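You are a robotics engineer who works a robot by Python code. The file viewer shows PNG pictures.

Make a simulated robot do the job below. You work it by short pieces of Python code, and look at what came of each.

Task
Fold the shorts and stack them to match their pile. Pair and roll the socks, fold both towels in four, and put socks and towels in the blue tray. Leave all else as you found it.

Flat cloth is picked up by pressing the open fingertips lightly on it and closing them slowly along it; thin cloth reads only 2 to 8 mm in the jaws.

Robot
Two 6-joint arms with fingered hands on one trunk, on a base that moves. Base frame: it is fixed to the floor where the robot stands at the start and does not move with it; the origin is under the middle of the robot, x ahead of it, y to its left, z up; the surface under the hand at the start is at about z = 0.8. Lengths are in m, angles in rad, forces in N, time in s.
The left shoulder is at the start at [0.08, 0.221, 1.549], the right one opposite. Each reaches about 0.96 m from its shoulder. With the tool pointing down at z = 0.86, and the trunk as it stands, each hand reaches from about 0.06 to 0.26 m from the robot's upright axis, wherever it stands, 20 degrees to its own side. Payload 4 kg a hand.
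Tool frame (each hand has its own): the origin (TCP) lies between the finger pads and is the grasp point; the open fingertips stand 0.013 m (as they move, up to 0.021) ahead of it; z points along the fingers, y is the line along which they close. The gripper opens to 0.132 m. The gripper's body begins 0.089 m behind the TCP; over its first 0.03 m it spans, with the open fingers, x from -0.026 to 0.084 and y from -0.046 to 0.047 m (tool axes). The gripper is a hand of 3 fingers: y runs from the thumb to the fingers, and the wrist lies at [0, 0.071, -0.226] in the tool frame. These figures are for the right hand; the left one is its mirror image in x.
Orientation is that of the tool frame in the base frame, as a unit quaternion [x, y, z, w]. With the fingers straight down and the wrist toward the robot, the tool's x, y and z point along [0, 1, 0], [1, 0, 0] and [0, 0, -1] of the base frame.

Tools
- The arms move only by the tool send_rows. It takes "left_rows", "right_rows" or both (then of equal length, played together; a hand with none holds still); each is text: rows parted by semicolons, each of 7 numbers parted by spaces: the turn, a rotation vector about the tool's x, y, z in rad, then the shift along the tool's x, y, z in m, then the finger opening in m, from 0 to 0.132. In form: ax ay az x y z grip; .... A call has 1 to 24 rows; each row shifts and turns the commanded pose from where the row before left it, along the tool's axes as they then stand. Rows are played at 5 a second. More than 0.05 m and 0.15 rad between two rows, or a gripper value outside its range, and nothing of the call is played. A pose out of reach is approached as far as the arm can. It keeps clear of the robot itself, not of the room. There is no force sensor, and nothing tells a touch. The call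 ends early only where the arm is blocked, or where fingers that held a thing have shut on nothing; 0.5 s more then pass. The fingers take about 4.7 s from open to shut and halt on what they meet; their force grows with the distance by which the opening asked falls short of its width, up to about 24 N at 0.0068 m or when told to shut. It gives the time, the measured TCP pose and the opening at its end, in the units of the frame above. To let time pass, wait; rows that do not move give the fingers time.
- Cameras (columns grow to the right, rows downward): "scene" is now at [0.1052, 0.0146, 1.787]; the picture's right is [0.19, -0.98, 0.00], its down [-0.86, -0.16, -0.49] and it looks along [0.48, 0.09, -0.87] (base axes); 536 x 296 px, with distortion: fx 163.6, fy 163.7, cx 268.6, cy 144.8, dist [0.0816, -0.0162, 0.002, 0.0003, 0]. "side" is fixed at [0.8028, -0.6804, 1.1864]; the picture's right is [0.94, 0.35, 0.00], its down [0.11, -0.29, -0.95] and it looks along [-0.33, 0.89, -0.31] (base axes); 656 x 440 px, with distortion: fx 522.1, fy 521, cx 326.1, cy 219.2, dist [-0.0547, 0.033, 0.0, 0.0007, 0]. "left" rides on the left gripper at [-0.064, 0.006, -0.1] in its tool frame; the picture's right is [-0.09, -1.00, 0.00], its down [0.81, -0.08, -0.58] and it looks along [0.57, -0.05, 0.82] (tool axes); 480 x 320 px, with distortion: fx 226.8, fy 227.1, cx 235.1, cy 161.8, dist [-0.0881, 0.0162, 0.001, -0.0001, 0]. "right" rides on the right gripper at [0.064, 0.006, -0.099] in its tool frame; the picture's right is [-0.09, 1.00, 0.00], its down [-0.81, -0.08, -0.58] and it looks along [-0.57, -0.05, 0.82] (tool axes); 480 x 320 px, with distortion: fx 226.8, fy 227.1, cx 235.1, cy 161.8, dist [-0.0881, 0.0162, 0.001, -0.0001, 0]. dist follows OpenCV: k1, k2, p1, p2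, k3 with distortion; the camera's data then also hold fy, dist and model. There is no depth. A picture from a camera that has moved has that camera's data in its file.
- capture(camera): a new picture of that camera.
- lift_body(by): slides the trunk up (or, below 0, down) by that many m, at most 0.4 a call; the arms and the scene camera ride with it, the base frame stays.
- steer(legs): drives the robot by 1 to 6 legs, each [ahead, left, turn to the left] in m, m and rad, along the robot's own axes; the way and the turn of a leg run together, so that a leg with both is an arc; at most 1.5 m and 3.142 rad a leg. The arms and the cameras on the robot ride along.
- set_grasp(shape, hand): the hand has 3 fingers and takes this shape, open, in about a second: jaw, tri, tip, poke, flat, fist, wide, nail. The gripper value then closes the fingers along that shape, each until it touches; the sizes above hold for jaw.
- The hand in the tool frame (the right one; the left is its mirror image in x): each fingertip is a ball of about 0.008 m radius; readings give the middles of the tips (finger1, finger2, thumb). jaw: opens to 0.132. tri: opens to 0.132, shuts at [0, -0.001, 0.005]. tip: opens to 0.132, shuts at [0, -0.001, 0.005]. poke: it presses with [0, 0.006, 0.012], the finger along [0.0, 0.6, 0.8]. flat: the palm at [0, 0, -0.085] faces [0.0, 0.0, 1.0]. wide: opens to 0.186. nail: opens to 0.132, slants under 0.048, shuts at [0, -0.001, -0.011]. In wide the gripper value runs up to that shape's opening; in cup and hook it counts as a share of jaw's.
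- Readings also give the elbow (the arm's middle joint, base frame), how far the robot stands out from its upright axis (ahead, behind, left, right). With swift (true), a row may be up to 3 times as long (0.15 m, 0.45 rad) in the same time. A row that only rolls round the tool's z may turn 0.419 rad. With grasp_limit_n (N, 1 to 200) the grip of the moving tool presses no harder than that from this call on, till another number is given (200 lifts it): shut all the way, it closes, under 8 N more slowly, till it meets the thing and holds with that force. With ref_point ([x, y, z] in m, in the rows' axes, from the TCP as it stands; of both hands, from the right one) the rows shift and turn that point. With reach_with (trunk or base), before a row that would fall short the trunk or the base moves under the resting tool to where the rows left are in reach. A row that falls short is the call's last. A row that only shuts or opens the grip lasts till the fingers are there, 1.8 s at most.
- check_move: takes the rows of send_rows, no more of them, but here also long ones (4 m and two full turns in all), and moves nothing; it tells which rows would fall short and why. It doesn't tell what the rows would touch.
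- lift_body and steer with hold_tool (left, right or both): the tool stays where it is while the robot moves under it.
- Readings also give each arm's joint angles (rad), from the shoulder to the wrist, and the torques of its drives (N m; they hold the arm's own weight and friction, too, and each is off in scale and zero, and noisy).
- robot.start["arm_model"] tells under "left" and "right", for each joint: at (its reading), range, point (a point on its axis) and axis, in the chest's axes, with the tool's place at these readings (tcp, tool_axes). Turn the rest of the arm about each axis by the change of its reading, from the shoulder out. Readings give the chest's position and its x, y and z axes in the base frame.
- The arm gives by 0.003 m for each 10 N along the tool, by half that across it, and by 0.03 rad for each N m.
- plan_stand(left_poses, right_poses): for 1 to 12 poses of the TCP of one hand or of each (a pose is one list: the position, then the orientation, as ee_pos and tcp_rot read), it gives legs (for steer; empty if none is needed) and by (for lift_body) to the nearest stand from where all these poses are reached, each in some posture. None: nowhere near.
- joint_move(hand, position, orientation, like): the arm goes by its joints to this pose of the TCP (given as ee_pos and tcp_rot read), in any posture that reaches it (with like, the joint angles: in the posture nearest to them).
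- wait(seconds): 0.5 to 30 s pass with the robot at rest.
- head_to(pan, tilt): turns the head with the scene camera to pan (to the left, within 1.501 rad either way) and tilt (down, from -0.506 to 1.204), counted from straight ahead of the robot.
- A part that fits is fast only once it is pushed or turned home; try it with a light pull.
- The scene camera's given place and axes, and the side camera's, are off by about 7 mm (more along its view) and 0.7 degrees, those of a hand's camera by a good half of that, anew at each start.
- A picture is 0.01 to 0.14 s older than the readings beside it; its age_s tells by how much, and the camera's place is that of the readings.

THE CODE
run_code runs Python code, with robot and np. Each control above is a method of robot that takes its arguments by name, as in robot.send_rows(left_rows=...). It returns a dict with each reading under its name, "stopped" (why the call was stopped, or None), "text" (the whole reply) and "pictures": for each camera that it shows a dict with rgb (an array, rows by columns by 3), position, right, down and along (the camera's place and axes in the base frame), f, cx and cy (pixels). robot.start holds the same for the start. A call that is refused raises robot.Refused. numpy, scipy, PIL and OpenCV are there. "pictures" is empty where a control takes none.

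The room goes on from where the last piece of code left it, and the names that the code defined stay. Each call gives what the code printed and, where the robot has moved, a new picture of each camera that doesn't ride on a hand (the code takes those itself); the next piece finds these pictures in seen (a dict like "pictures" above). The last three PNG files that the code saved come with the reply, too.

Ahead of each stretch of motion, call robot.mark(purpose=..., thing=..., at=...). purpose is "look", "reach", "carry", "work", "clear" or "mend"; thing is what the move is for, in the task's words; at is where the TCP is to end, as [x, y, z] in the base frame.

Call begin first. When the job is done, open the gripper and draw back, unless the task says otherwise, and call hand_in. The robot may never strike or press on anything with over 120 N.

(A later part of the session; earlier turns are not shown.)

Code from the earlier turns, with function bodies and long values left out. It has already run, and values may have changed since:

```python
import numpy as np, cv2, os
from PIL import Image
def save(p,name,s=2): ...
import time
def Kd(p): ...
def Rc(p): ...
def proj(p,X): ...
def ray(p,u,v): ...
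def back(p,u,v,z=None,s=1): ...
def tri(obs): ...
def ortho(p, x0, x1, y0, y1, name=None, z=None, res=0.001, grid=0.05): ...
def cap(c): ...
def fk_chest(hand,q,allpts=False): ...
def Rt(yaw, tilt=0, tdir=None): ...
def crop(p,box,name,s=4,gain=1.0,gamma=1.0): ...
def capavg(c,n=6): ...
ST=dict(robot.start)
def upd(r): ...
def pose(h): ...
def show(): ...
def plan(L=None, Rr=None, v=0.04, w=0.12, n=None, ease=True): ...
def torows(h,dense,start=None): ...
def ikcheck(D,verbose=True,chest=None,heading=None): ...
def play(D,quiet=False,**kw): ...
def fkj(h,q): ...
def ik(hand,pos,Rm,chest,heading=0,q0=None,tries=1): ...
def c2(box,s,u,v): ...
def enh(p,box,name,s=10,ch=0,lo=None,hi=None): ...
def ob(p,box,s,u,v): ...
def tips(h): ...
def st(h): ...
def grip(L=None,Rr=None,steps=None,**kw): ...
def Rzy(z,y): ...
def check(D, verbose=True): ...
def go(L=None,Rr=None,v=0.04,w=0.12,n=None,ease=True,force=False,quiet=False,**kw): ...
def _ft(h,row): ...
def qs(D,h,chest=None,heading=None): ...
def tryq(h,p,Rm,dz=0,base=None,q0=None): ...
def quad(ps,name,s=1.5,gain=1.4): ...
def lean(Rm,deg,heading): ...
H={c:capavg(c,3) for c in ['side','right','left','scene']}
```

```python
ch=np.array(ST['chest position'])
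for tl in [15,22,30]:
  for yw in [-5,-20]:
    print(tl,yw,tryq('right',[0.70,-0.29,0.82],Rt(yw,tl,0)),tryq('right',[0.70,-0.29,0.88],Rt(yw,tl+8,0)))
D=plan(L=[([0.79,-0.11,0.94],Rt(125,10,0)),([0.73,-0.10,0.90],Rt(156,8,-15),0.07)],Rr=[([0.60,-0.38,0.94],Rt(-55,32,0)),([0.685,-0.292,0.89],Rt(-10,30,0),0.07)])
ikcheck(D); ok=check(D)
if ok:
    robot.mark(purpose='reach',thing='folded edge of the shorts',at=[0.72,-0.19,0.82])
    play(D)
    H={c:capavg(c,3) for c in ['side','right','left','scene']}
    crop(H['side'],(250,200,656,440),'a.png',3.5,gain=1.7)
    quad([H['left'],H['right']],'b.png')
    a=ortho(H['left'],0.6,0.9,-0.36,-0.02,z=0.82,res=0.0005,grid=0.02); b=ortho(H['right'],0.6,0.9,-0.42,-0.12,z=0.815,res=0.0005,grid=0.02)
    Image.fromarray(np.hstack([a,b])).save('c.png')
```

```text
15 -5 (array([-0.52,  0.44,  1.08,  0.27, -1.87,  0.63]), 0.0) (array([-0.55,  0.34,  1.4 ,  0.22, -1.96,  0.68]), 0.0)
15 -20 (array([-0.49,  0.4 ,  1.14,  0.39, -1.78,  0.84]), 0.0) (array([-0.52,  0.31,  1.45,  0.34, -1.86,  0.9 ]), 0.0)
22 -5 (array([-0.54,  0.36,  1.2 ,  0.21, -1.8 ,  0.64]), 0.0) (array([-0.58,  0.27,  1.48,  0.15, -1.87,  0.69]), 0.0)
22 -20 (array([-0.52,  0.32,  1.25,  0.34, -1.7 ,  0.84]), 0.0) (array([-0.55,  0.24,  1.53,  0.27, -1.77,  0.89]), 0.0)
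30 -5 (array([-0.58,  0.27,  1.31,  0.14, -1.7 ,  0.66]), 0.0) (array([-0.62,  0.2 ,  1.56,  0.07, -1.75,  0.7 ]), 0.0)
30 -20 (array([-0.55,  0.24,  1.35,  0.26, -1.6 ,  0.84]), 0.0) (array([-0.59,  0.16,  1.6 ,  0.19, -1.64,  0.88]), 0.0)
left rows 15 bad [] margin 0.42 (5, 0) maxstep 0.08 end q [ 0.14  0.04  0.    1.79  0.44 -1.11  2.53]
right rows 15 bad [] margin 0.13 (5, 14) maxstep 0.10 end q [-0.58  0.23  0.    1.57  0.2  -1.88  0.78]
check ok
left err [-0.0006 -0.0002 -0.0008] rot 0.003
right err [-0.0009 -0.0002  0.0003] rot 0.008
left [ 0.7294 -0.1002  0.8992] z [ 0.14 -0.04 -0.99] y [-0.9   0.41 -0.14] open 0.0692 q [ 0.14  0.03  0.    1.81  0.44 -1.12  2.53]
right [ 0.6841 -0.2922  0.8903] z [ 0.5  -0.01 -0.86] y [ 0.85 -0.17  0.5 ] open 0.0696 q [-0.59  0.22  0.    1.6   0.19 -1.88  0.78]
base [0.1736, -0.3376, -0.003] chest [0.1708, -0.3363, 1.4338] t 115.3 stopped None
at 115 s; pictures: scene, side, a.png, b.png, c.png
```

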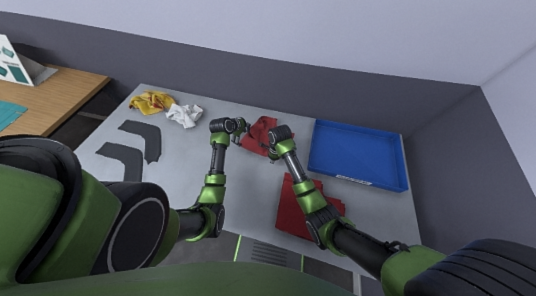

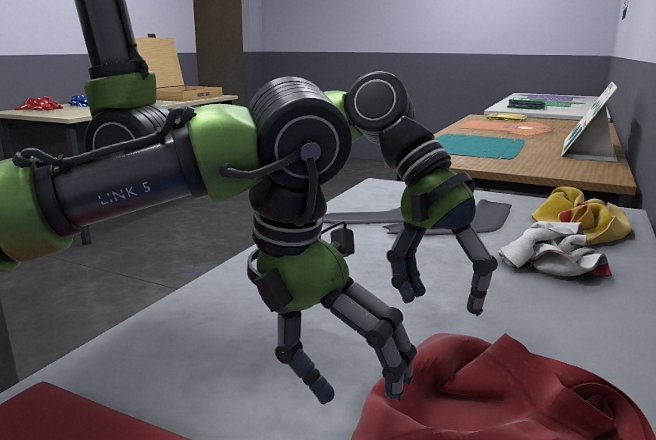

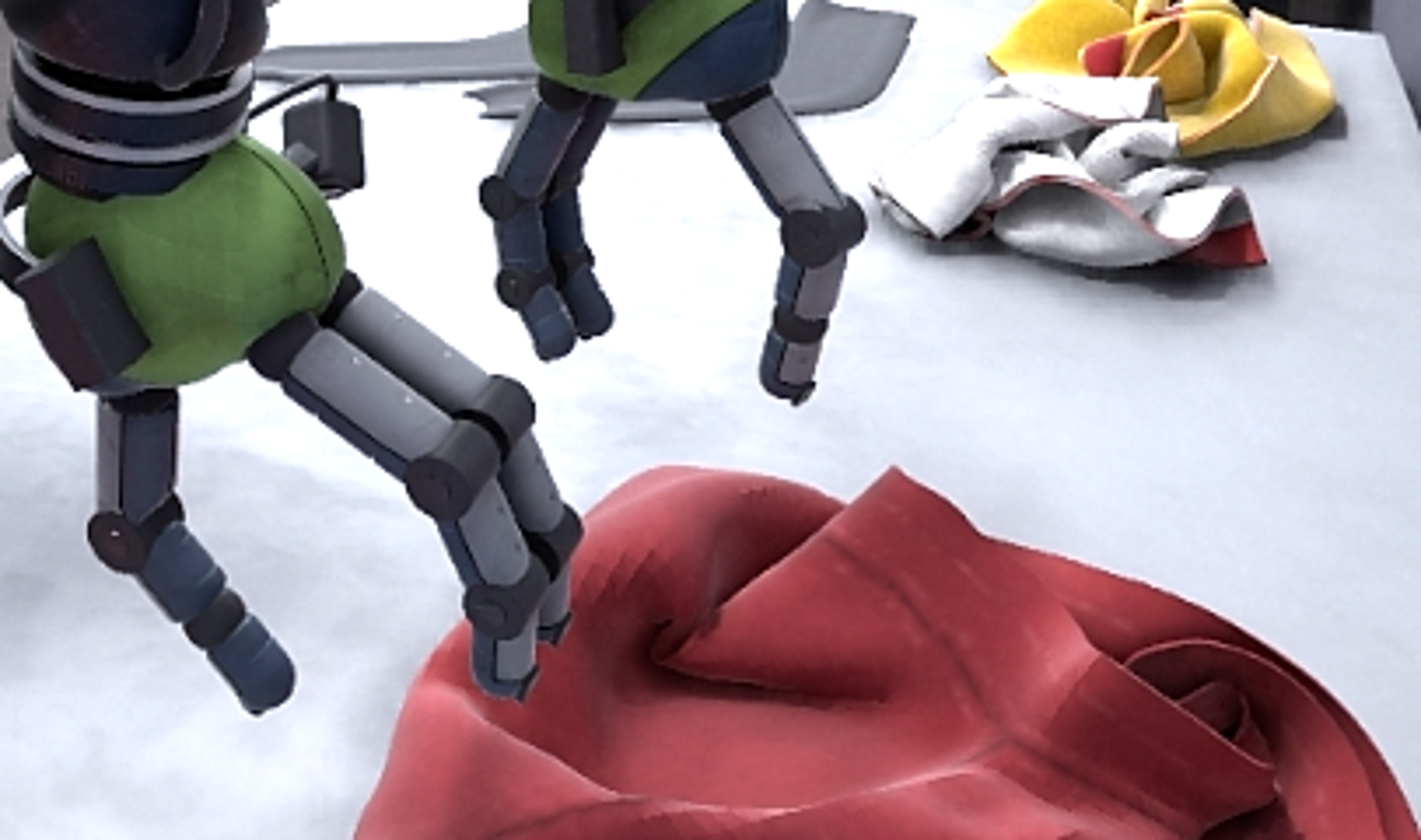

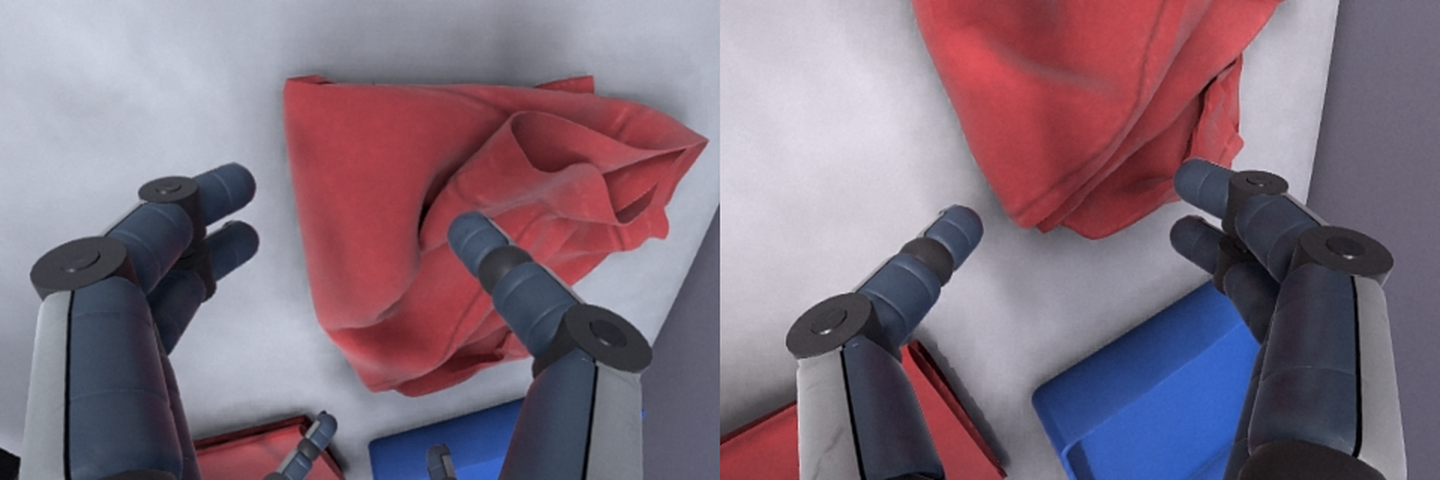

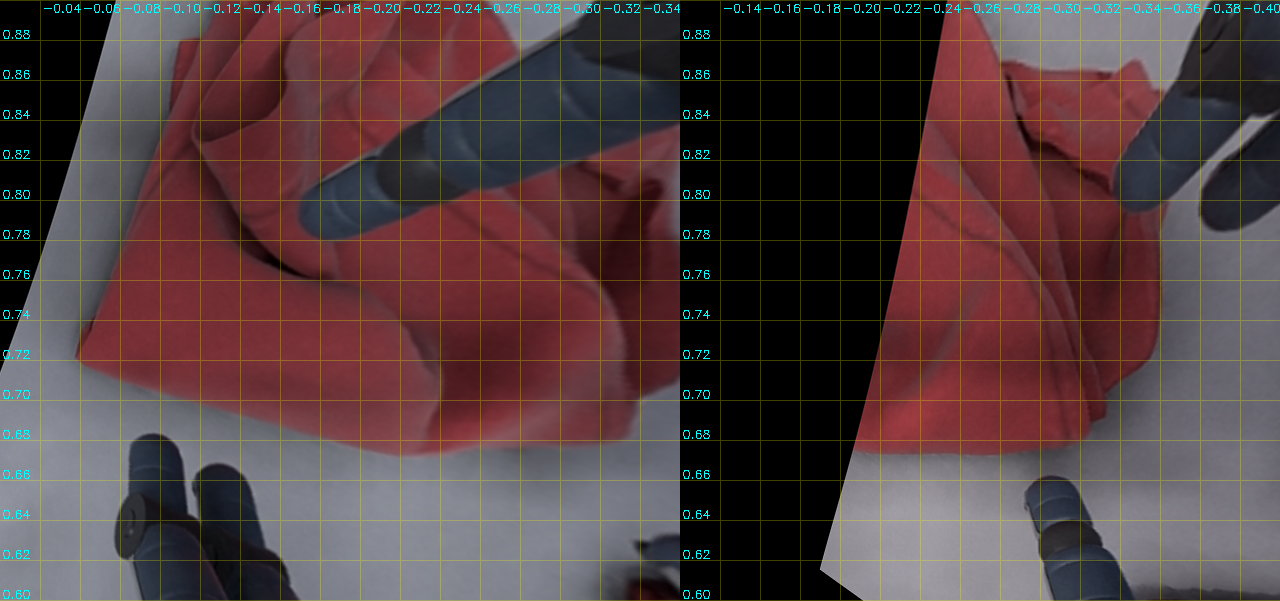

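```python
RL=Rt(158,10,-22); RR=Rt(-8,13,-8)
GL=np.array([0.726,-0.099,0.819]); GRp=np.array([0.697,-0.276,0.8195])
go(L=[(GL+[-0.008,0.002,0.03],RL,0.056),(GL,RL,0.053)],Rr=[(GRp+[-0.008,0,0.03],Rt(-8,19,-8),0.058),(GRp,RR,0.055)],v=[0.025,0.012])
st('left');st('right')
a=cap('left');b=cap('right')
pl,ml=pose('left'); pr,mr=pose('right')
go(L=[(pl+[0,0,-0.004],ml,0.015)],Rr=[(pr+[0,0,-0.005],mr,0.015)],n=7,ease=False,quiet=True)
grip(L=[0.0],Rr=[0.0]); st('left');st('right')
c=cap('left');d=cap('right'); quad([a,b,c,d],'a.png')
```

```text
left rows 6 bad [] margin 0.49 (6, 0) maxstep 0.07 end q [ 0.16  0.    0.    1.58  0.54 -0.87  2.41]
right rows 6 bad [] margin 0.11 (5, 2) maxstep 0.15 end q [-0.54  0.49  0.    1.    0.3  -1.86  0.71]
check ok
left err [-0.0001  0.0002  0.001 ] rot 0.005
right err [0.     0.0002 0.0026] rot 0.009
left [ 0.7259 -0.0988  0.82  ] z [ 0.16 -0.06 -0.99] y [-0.92  0.37 -0.17] open 0.0536 q [ 0.15 -0.    0.    1.6   0.53 -0.87  2.42]
right [ 0.697  -0.2758  0.8221] z [ 0.22 -0.03 -0.98] y [ 0.97 -0.14  0.22] open 0.0548 q [-0.54  0.48  0.    1.03  0.31 -1.88  0.71]
base [0.1735, -0.3377, -0.003] chest [0.1699, -0.3365, 1.4339] t 117.0 stopped None
left tips [[-0.012, 0.0343, 0.0054], [0.0119, 0.0352, 0.0052], [-0.0008, -0.0347, 0.0034]] open 0.0536 tau [-1.52, 7.99, 1.21, 9.39, 0.14, 0.59, -0.12]
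[[ 0.6998 -0.0755  0.8088]
 [ 0.6901 -0.0973  0.8089]
 [ 0.7585 -0.1109  0.8226]]
right tips [[0.0119, 0.0348, 0.0046], [-0.0122, 0.0352, 0.0058], [-0.0003, -0.037, 0.0047]] open 0.0548 tau [0.47, 12.15, -0.36, 6.91, 0.41, 0.75, 0.05]
[[ 0.7333 -0.2689  0.8252]
 [ 0.7306 -0.2928  0.824 ]
 [ 0.6622 -0.2712  0.8095]]
check ok
left tips [[-0.0123, 0.009, 0.0033], [0.0116, 0.009, 0.0032], [-0.0002, -0.0124, 0.0009]] open 0.0152 tau [-0.46, 3.95, 0.97, 6.53, -0.57, -0.04, -0.29]
[[ 0.7237 -0.0847  0.8141]
 [ 0.7149 -0.1069  0.8142]
 [ 0.7385 -0.1036  0.8202]]
right tips [[0.0121, 0.0143, 0.0045], [-0.0117, 0.0139, 0.0041], [-0.0001, -0.0076, 0.0009]] open 0.0156 tau [-0.21, 9.26, -0.45, 4.68, 0.48, -0.32, 0.25]
[[ 0.7154 -0.2648  0.8171]
 [ 0.7116 -0.2883  0.8172]
 [ 0.6918 -0.2738  0.8155]]
at 122 s; pictures: scene, side, a.png
```

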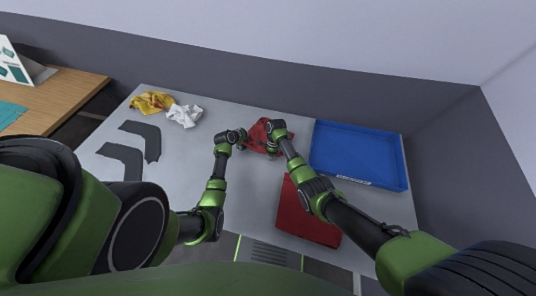

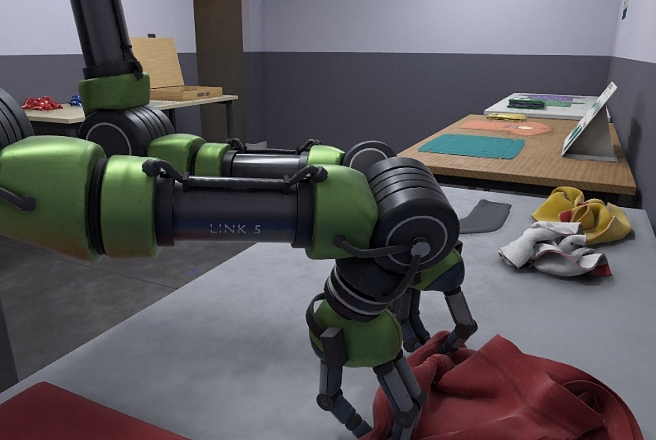

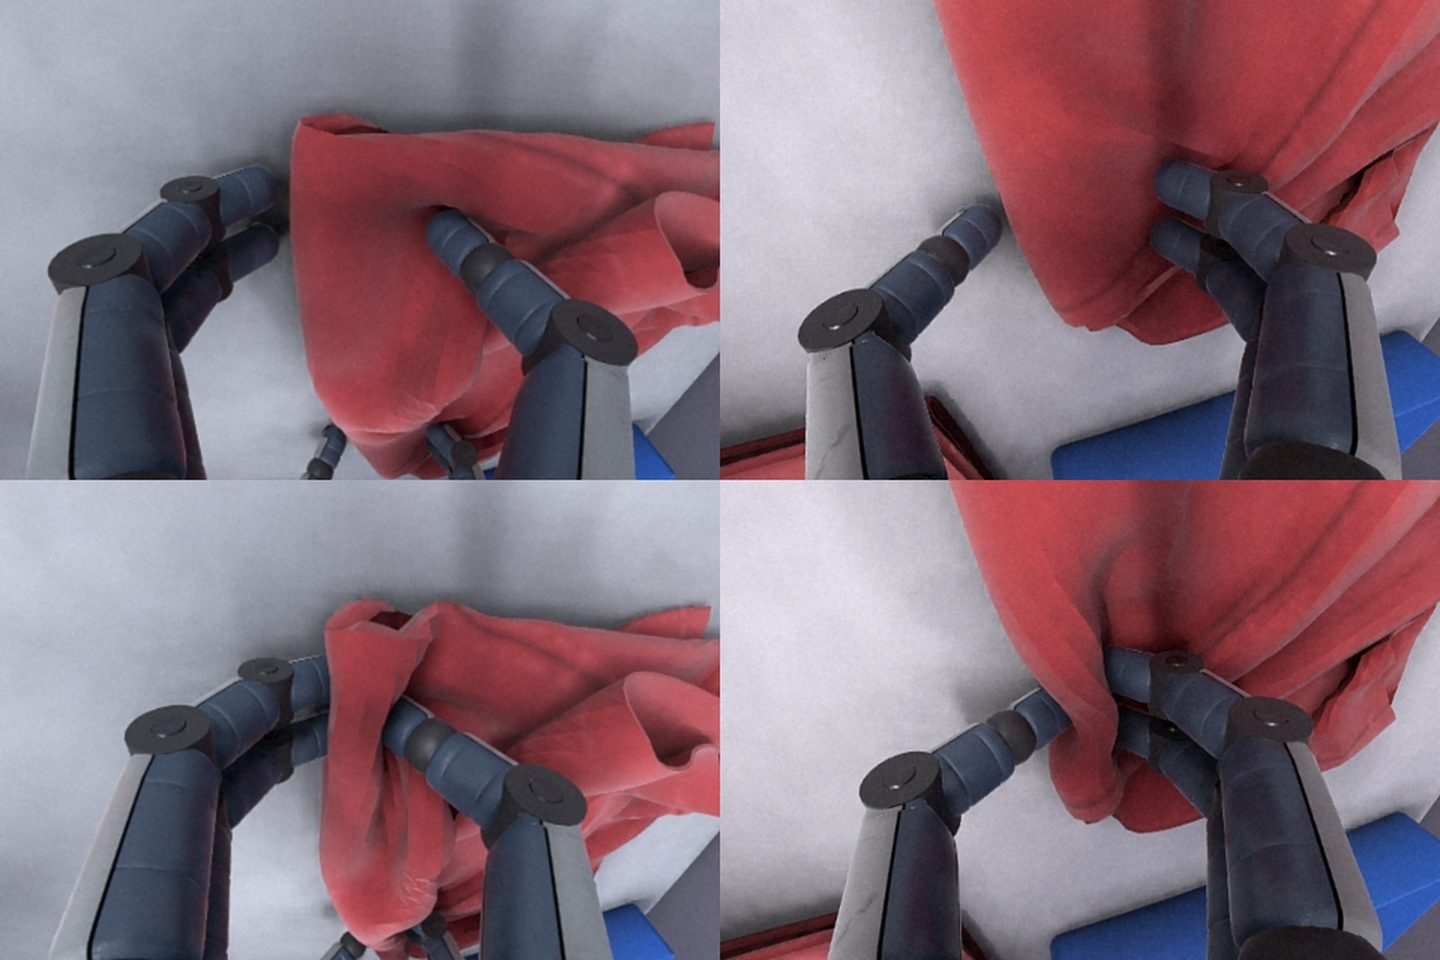

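```python
robot.mark(purpose='carry',thing='folded shorts',at=[0.345,-0.47,0.85])
go(L=[([0.735,-0.099,0.90],Rt(157,10,-15)),([0.77,-0.10,1.02],Rt(155,15,-5)),([0.78,-0.10,1.14],Rt(155,25,0))],
   Rr=[([0.715,-0.279,0.90],Rt(-8,30,-5)),([0.765,-0.284,1.02],Rt(-8,45,0)),([0.78,-0.286,1.14],Rt(-8,58,0))],v=0.03)
time.sleep(1.0)
H={c:cap(c) for c in ['side','right','left','scene']}
crop(H['side'],(250,0,656,440),'a.png',2.5,gain=1.7)
quad([H['left'],H['right']],'b.png')
crop(H['scene'],(200,60,360,200),'c.png',6,gain=1.4)
```

```text
left rows 13 bad [] margin 0.34 (6, 12) maxstep 0.07 end q [ 0.13  0.26  0.    2.17  0.39 -1.38  2.66]
right rows 13 bad [(12, 0.003)] margin 0.00 (5, 11) maxstep 0.17 end q [-0.61  0.43  0.    1.91 -0.11 -2.01  0.63]
check ok
left err [ 0.0001 -0.0006 -0.004 ] rot 0.008
right err [ 0.0019  0.0017 -0.0062] rot 0.006
left [ 0.7801 -0.1006  1.136 ] z [ 0.42 -0.   -0.91] y [-0.82  0.43 -0.38] open 0.0144 q [ 0.12  0.25  0.    2.19  0.39 -1.39  2.66]
right [ 0.7819 -0.2843  1.1338] z [ 0.85  0.   -0.53] y [ 0.53 -0.14  0.84] open 0.0132 q [-0.61  0.42  0.    1.92 -0.11 -2.02  0.63]
base [0.1735, -0.3377, -0.003] chest [0.1717, -0.3361, 1.4338] t 125.2 stopped None
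at 126 s; pictures: scene, side, a.png, b.png, c.png
```

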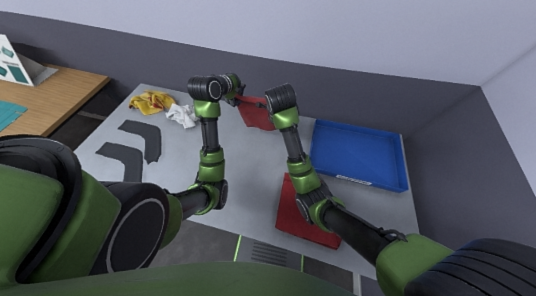

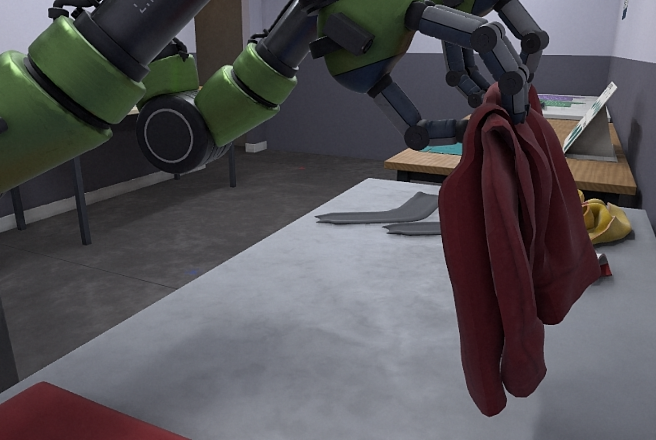

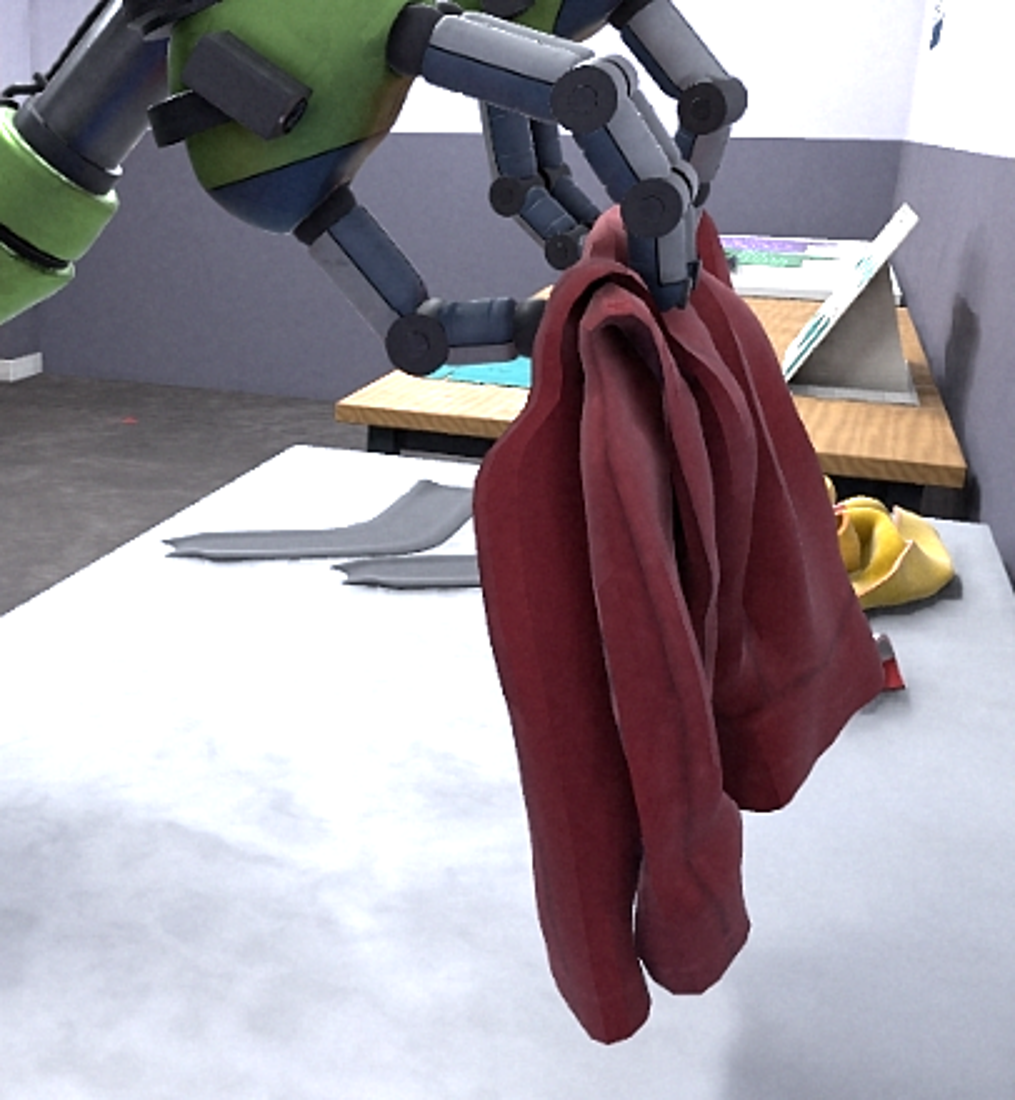

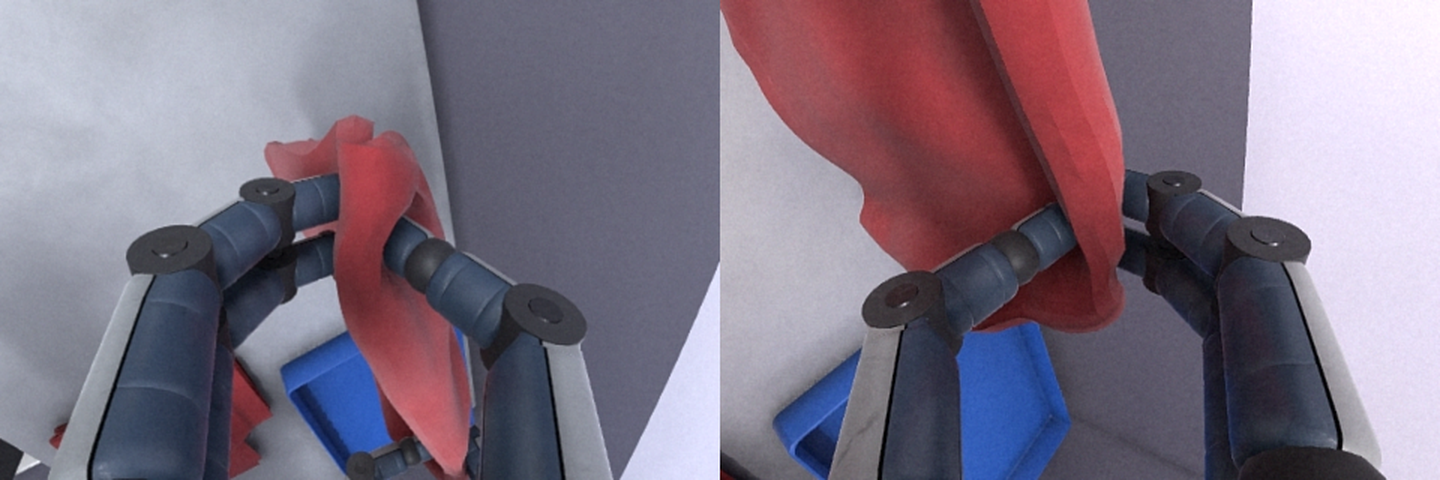

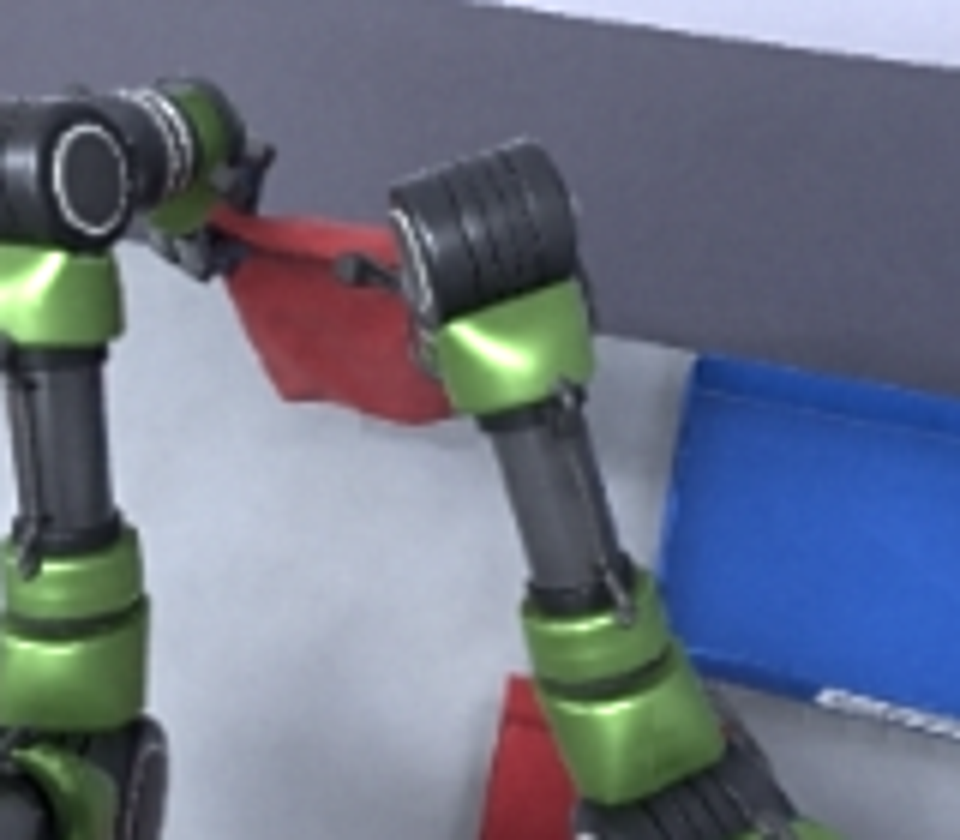

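```python
for y in [-0.15,-0.2,-0.25]:
    r_=ray(H['side'],552,323); print(H['side']['position']+r_*(y-H['side']['position'][1])/r_[1])
upd(robot.steer(legs=[[-0.21,-0.215,0]])); show()
H={c:cap(c) for c in ['side','right','left','scene']}
crop(H['side'],(0,0,456,440),'a.png',2.5,gain=1.7)
ortho(H['scene'],0.2,0.9,-0.9,-0.1,'b.png',z=0.82)
```

```text
[ 0.85613801 -0.15        0.91332316]
[ 0.85110991 -0.2         0.9390657 ]
[ 0.84608182 -0.25        0.96480823]
left [ 0.5722 -0.3167  1.1358] z [ 0.42 -0.   -0.91] y [-0.82  0.43 -0.38] open 0.0144 q [ 0.12  0.25  0.    2.19  0.39 -1.39  2.66]
right [ 0.573  -0.5005  1.1335] z [ 0.85 -0.   -0.53] y [ 0.53 -0.14  0.84] open 0.0132 q [-0.61  0.42  0.    1.92 -0.12 -2.01  0.63]
base [-0.0429, -0.5533, -0.005] chest [-0.0377, -0.5487, 1.4338] t 131.4 stopped None
at 132 s; pictures: scene, side, a.png, b.png
```

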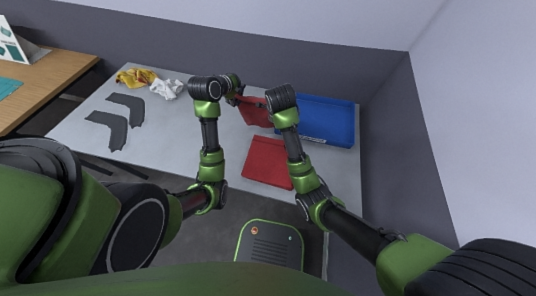

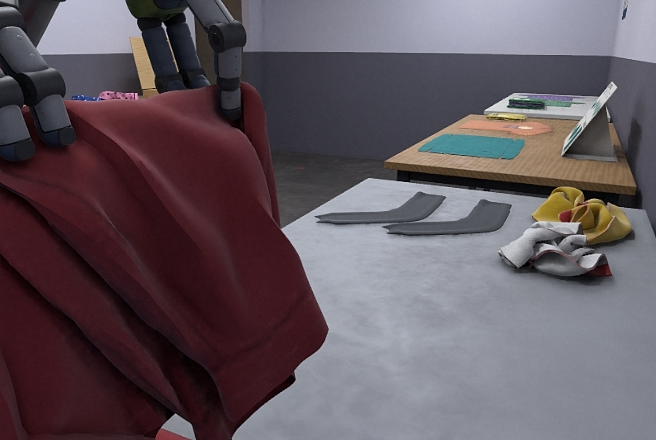

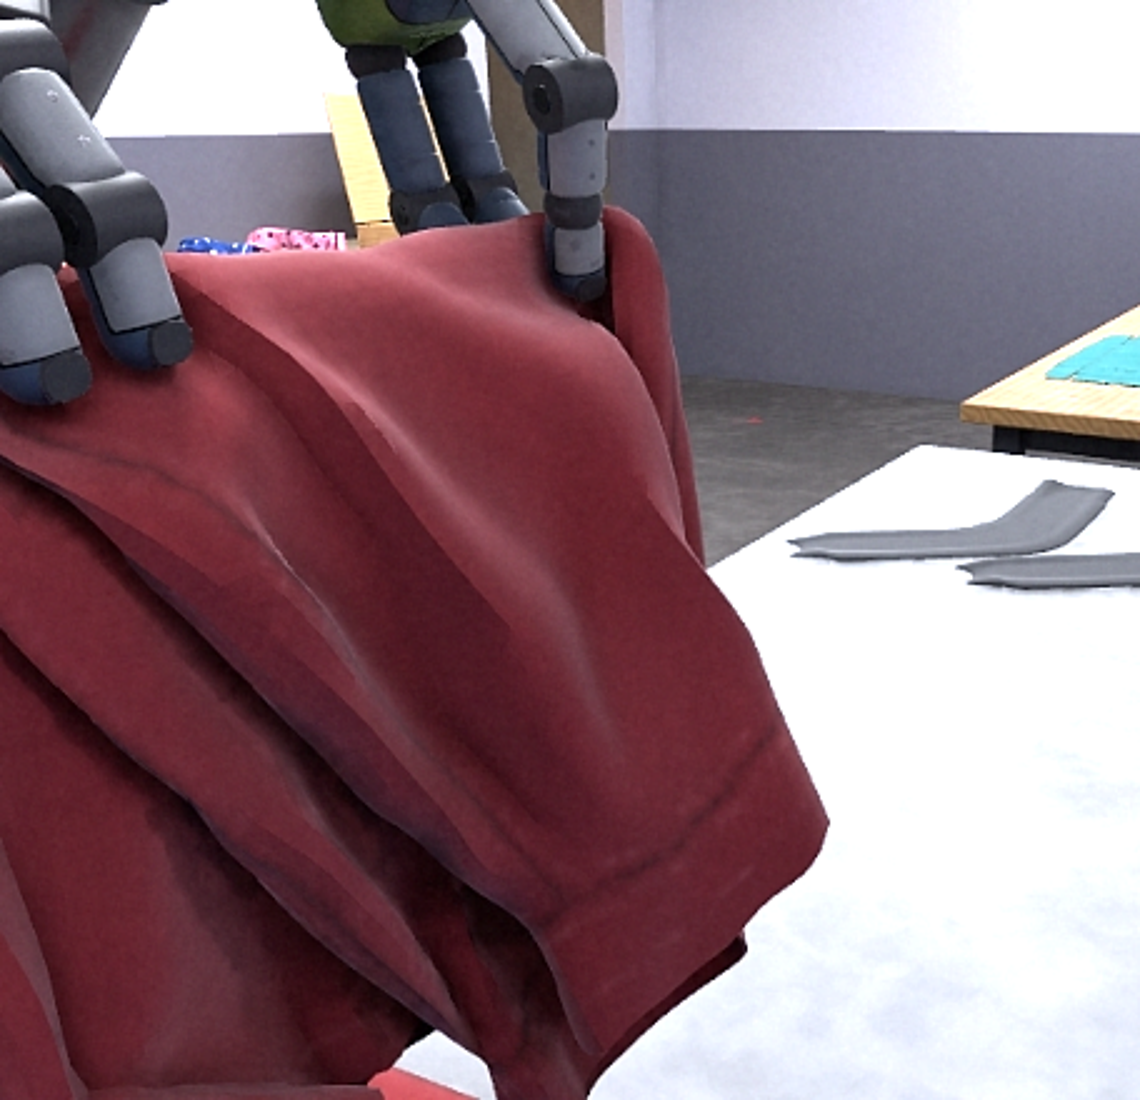

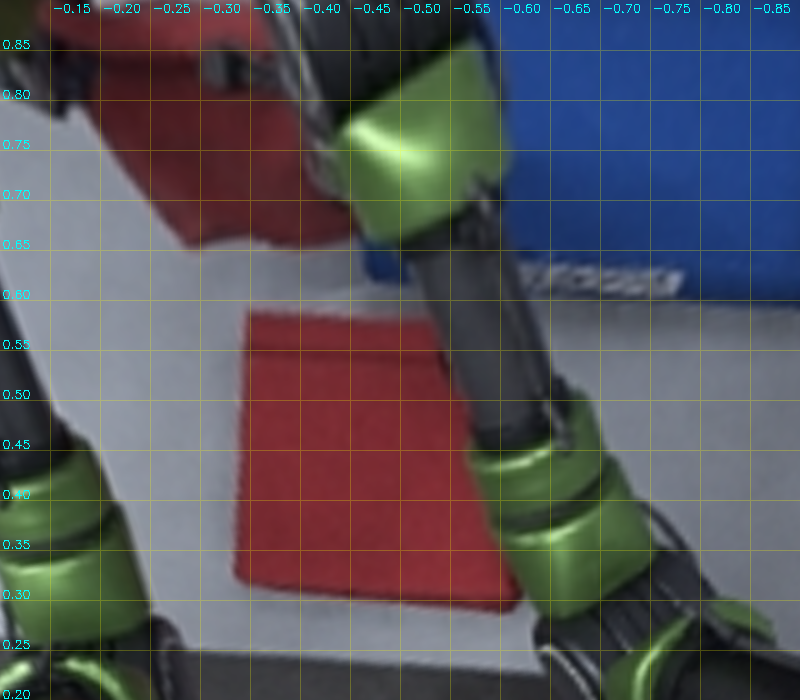

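```python
pts=[(0.565,1.075,22,54),(0.50,0.99,18,46),(0.42,0.91,15,38),(0.365,0.865,15,34),(0.345,0.852,15,33)]
KL=[([x+0.006,-0.378,z],Rt(150,a,-5)) for x,z,a,b in pts]
KR=[([x-0.008,-0.564,z],Rt(-8,b,0)) for x,z,a,b in pts]
KL[0]=([0.571,-0.375,1.085],KL[0][1]); KR[0]=([0.562,-0.56,1.085],KR[0][1])
go(L=KL,Rr=KR,v=0.028)
H={c:capavg(c,2) for c in ['side','right','left','scene']}
quad([H['left'],H['right']],'a.png')
ortho(H['scene'],0.2,0.75,-0.8,-0.2,'b.png',z=0.835,res=0.0006)
```

```text
left rows 16 bad [] margin 0.33 (6, 1) maxstep 0.07 end q [-0.04 -0.5   0.    2.08  0.47 -0.74  2.41]
right rows 16 bad [] margin 0.00 (5, 0) maxstep 0.05 end q [-0.7  -0.2   0.    1.94  0.15 -1.77  0.84]
check ok
left err [ 0.0007 -0.0015  0.0028] rot 0.006
right err [0.0009 0.0004 0.0025] rot 0.012
left [ 0.3517 -0.3795  0.8548] z [ 0.26 -0.02 -0.96] y [-0.83  0.5  -0.24] open 0.0144 q [-0.04 -0.51  0.    2.1   0.47 -0.74  2.41]
right [ 0.3379 -0.5636  0.8545] z [ 0.55  0.01 -0.83] y [ 0.83 -0.14  0.55] open 0.0124 q [-0.7  -0.2   0.    1.95  0.14 -1.77  0.83]
base [-0.0428, -0.5533, -0.005] chest [-0.0411, -0.5503, 1.4339] t 137.8 stopped None
at 138 s; pictures: scene, side, a.png, b.png
```

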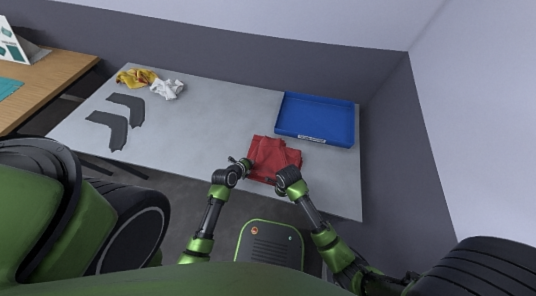

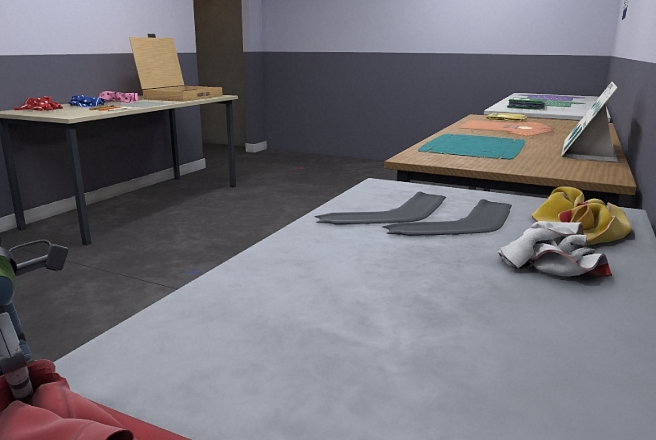

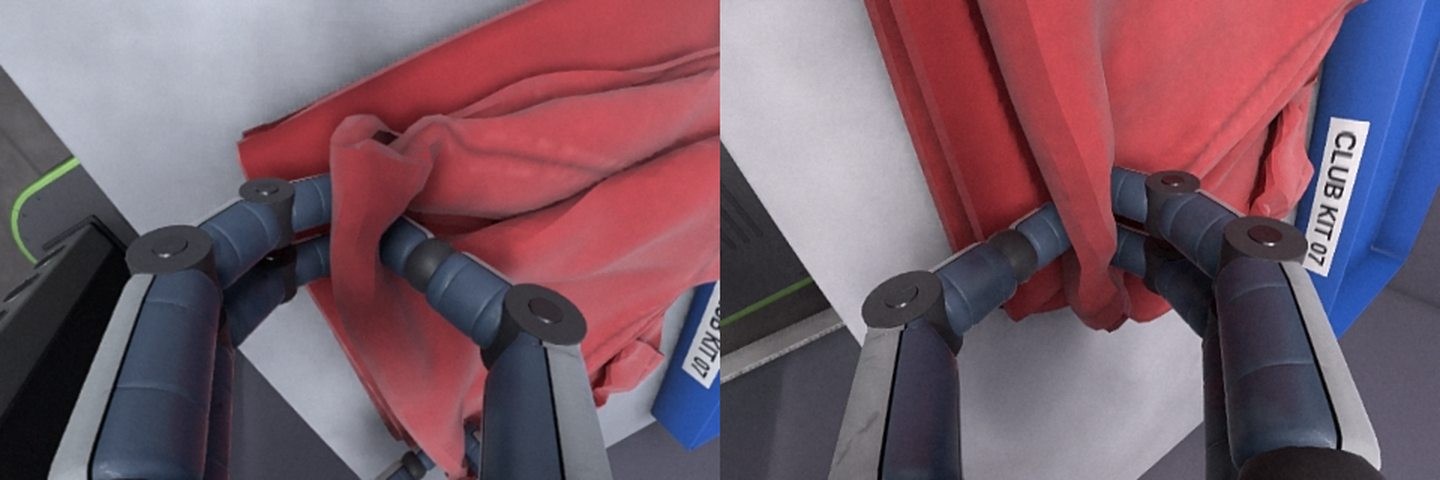

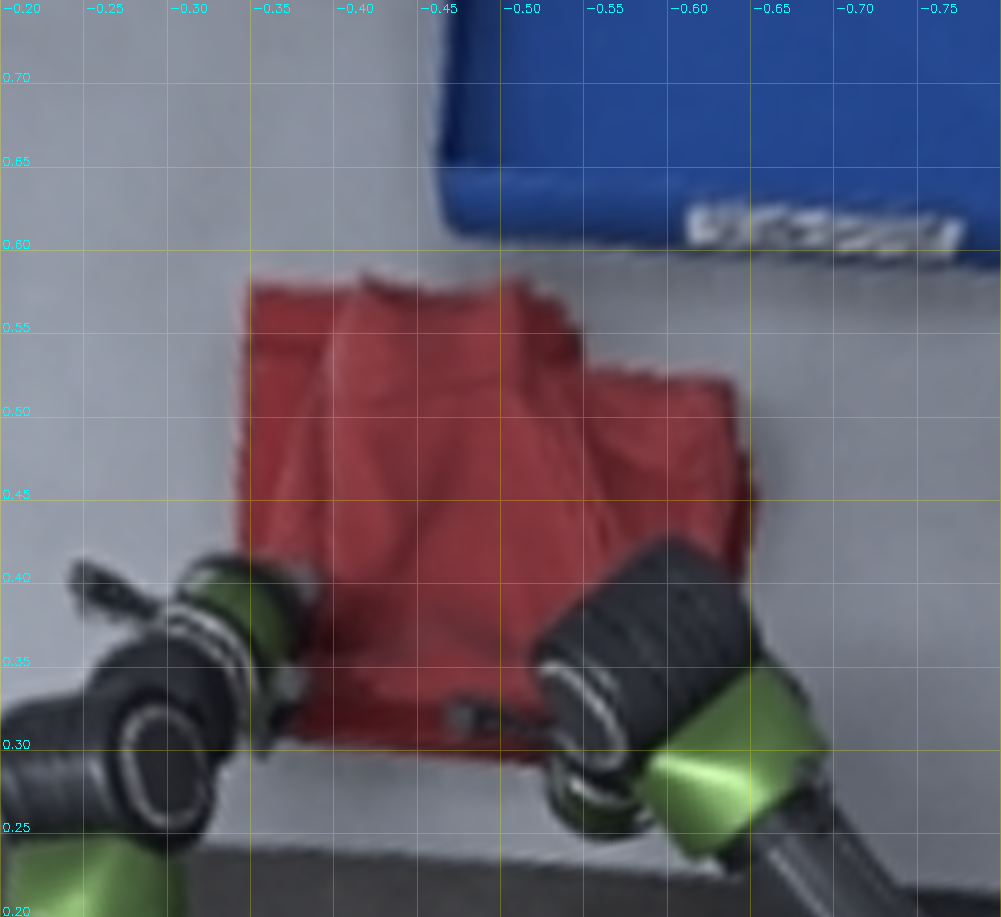

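```python
pl,ml=pose('left'); pr,mr=pose('right')
go(L=[(pl+[-0.005,0.008,-0.003],ml)],Rr=[(pr+[-0.004,0.004,-0.002],mr)],n=2,quiet=True)
robot.mark(purpose='clear',thing='folded shorts',at=[0.33,-0.47,0.95])
pl,ml=pose('left'); pr,mr=pose('right')
go(L=[(pl+[-0.002,0,0.002],ml,0.04)],Rr=[(pr+[-0.002,0,0.005],mr,0.035)],n=5,ease=False,quiet=True)
go(L=[(pl+[-0.032,0,0.012],Rt(150,10,-5),0.05),(pl+[-0.025,0.0,0.07],Rt(135,10,0),0.06),([0.42,-0.36,0.96],Rt(110,15,0),0.07),([0.55,-0.38,0.95],Rt(92,18,0),0.07)],
   Rr=[(pr+[-0.03,0,0.018],Rt(-8,30,0),0.045),(pr+[-0.02,-0.01,0.07],Rt(-22,32,0),0.06),([0.41,-0.59,0.96],Rt(-60,25,0),0.07),([0.53,-0.58,0.96],Rt(-90,22,0),0.07)],v=[0.02,0.03,0.04,0.04])
H={c:capavg(c,4) for c in ['side','right','left','scene']}
crop(H['left'],(0,0,480,320),'a.png',3,gain=1.5); crop(H['right'],(0,0,480,320),'b.png',3,gain=1.5)
a=ortho(H['left'],0.28,0.66,-0.66,-0.28,z=0.835,res=0.0005,grid=0.02); b=ortho(H['right'],0.28,0.66,-0.70,-0.32,z=0.835,res=0.0005,grid=0.02)
Image.fromarray(np.hstack([a,b])).save('c.png')
```

```text
check ok
check ok
left rows 15 bad [] margin 0.24 (3, 4) maxstep 0.16 end q [ 0.05  0.2   0.    1.74  0.71 -1.62  1.6 ]
right rows 15 bad [] margin 0.14 (5, 3) maxstep 0.08 end q [-0.29  0.17  0.    1.8   0.57 -1.43  1.79]
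check ok
left err [ 0.0005 -0.0003 -0.0007] rot 0.003
right err [ 0.      0.     -0.0003] rot 0.008
left [ 0.5505 -0.3803  0.9493] z [ 0.31 -0.   -0.95] y [-0.03  1.   -0.01] open 0.0688 q [ 0.05  0.18  0.    1.77  0.71 -1.63  1.61]
right [ 0.53   -0.58    0.9597] z [ 0.38 -0.01 -0.93] y [-0.   -1.    0.01] open 0.07 q [-0.3   0.15  0.    1.83  0.56 -1.43  1.8 ]
base [-0.0428, -0.5532, -0.005] chest [-0.039, -0.5501, 1.4338] t 147.6 stopped None
at 148 s; pictures: scene, side, a.png, b.png, c.png
```

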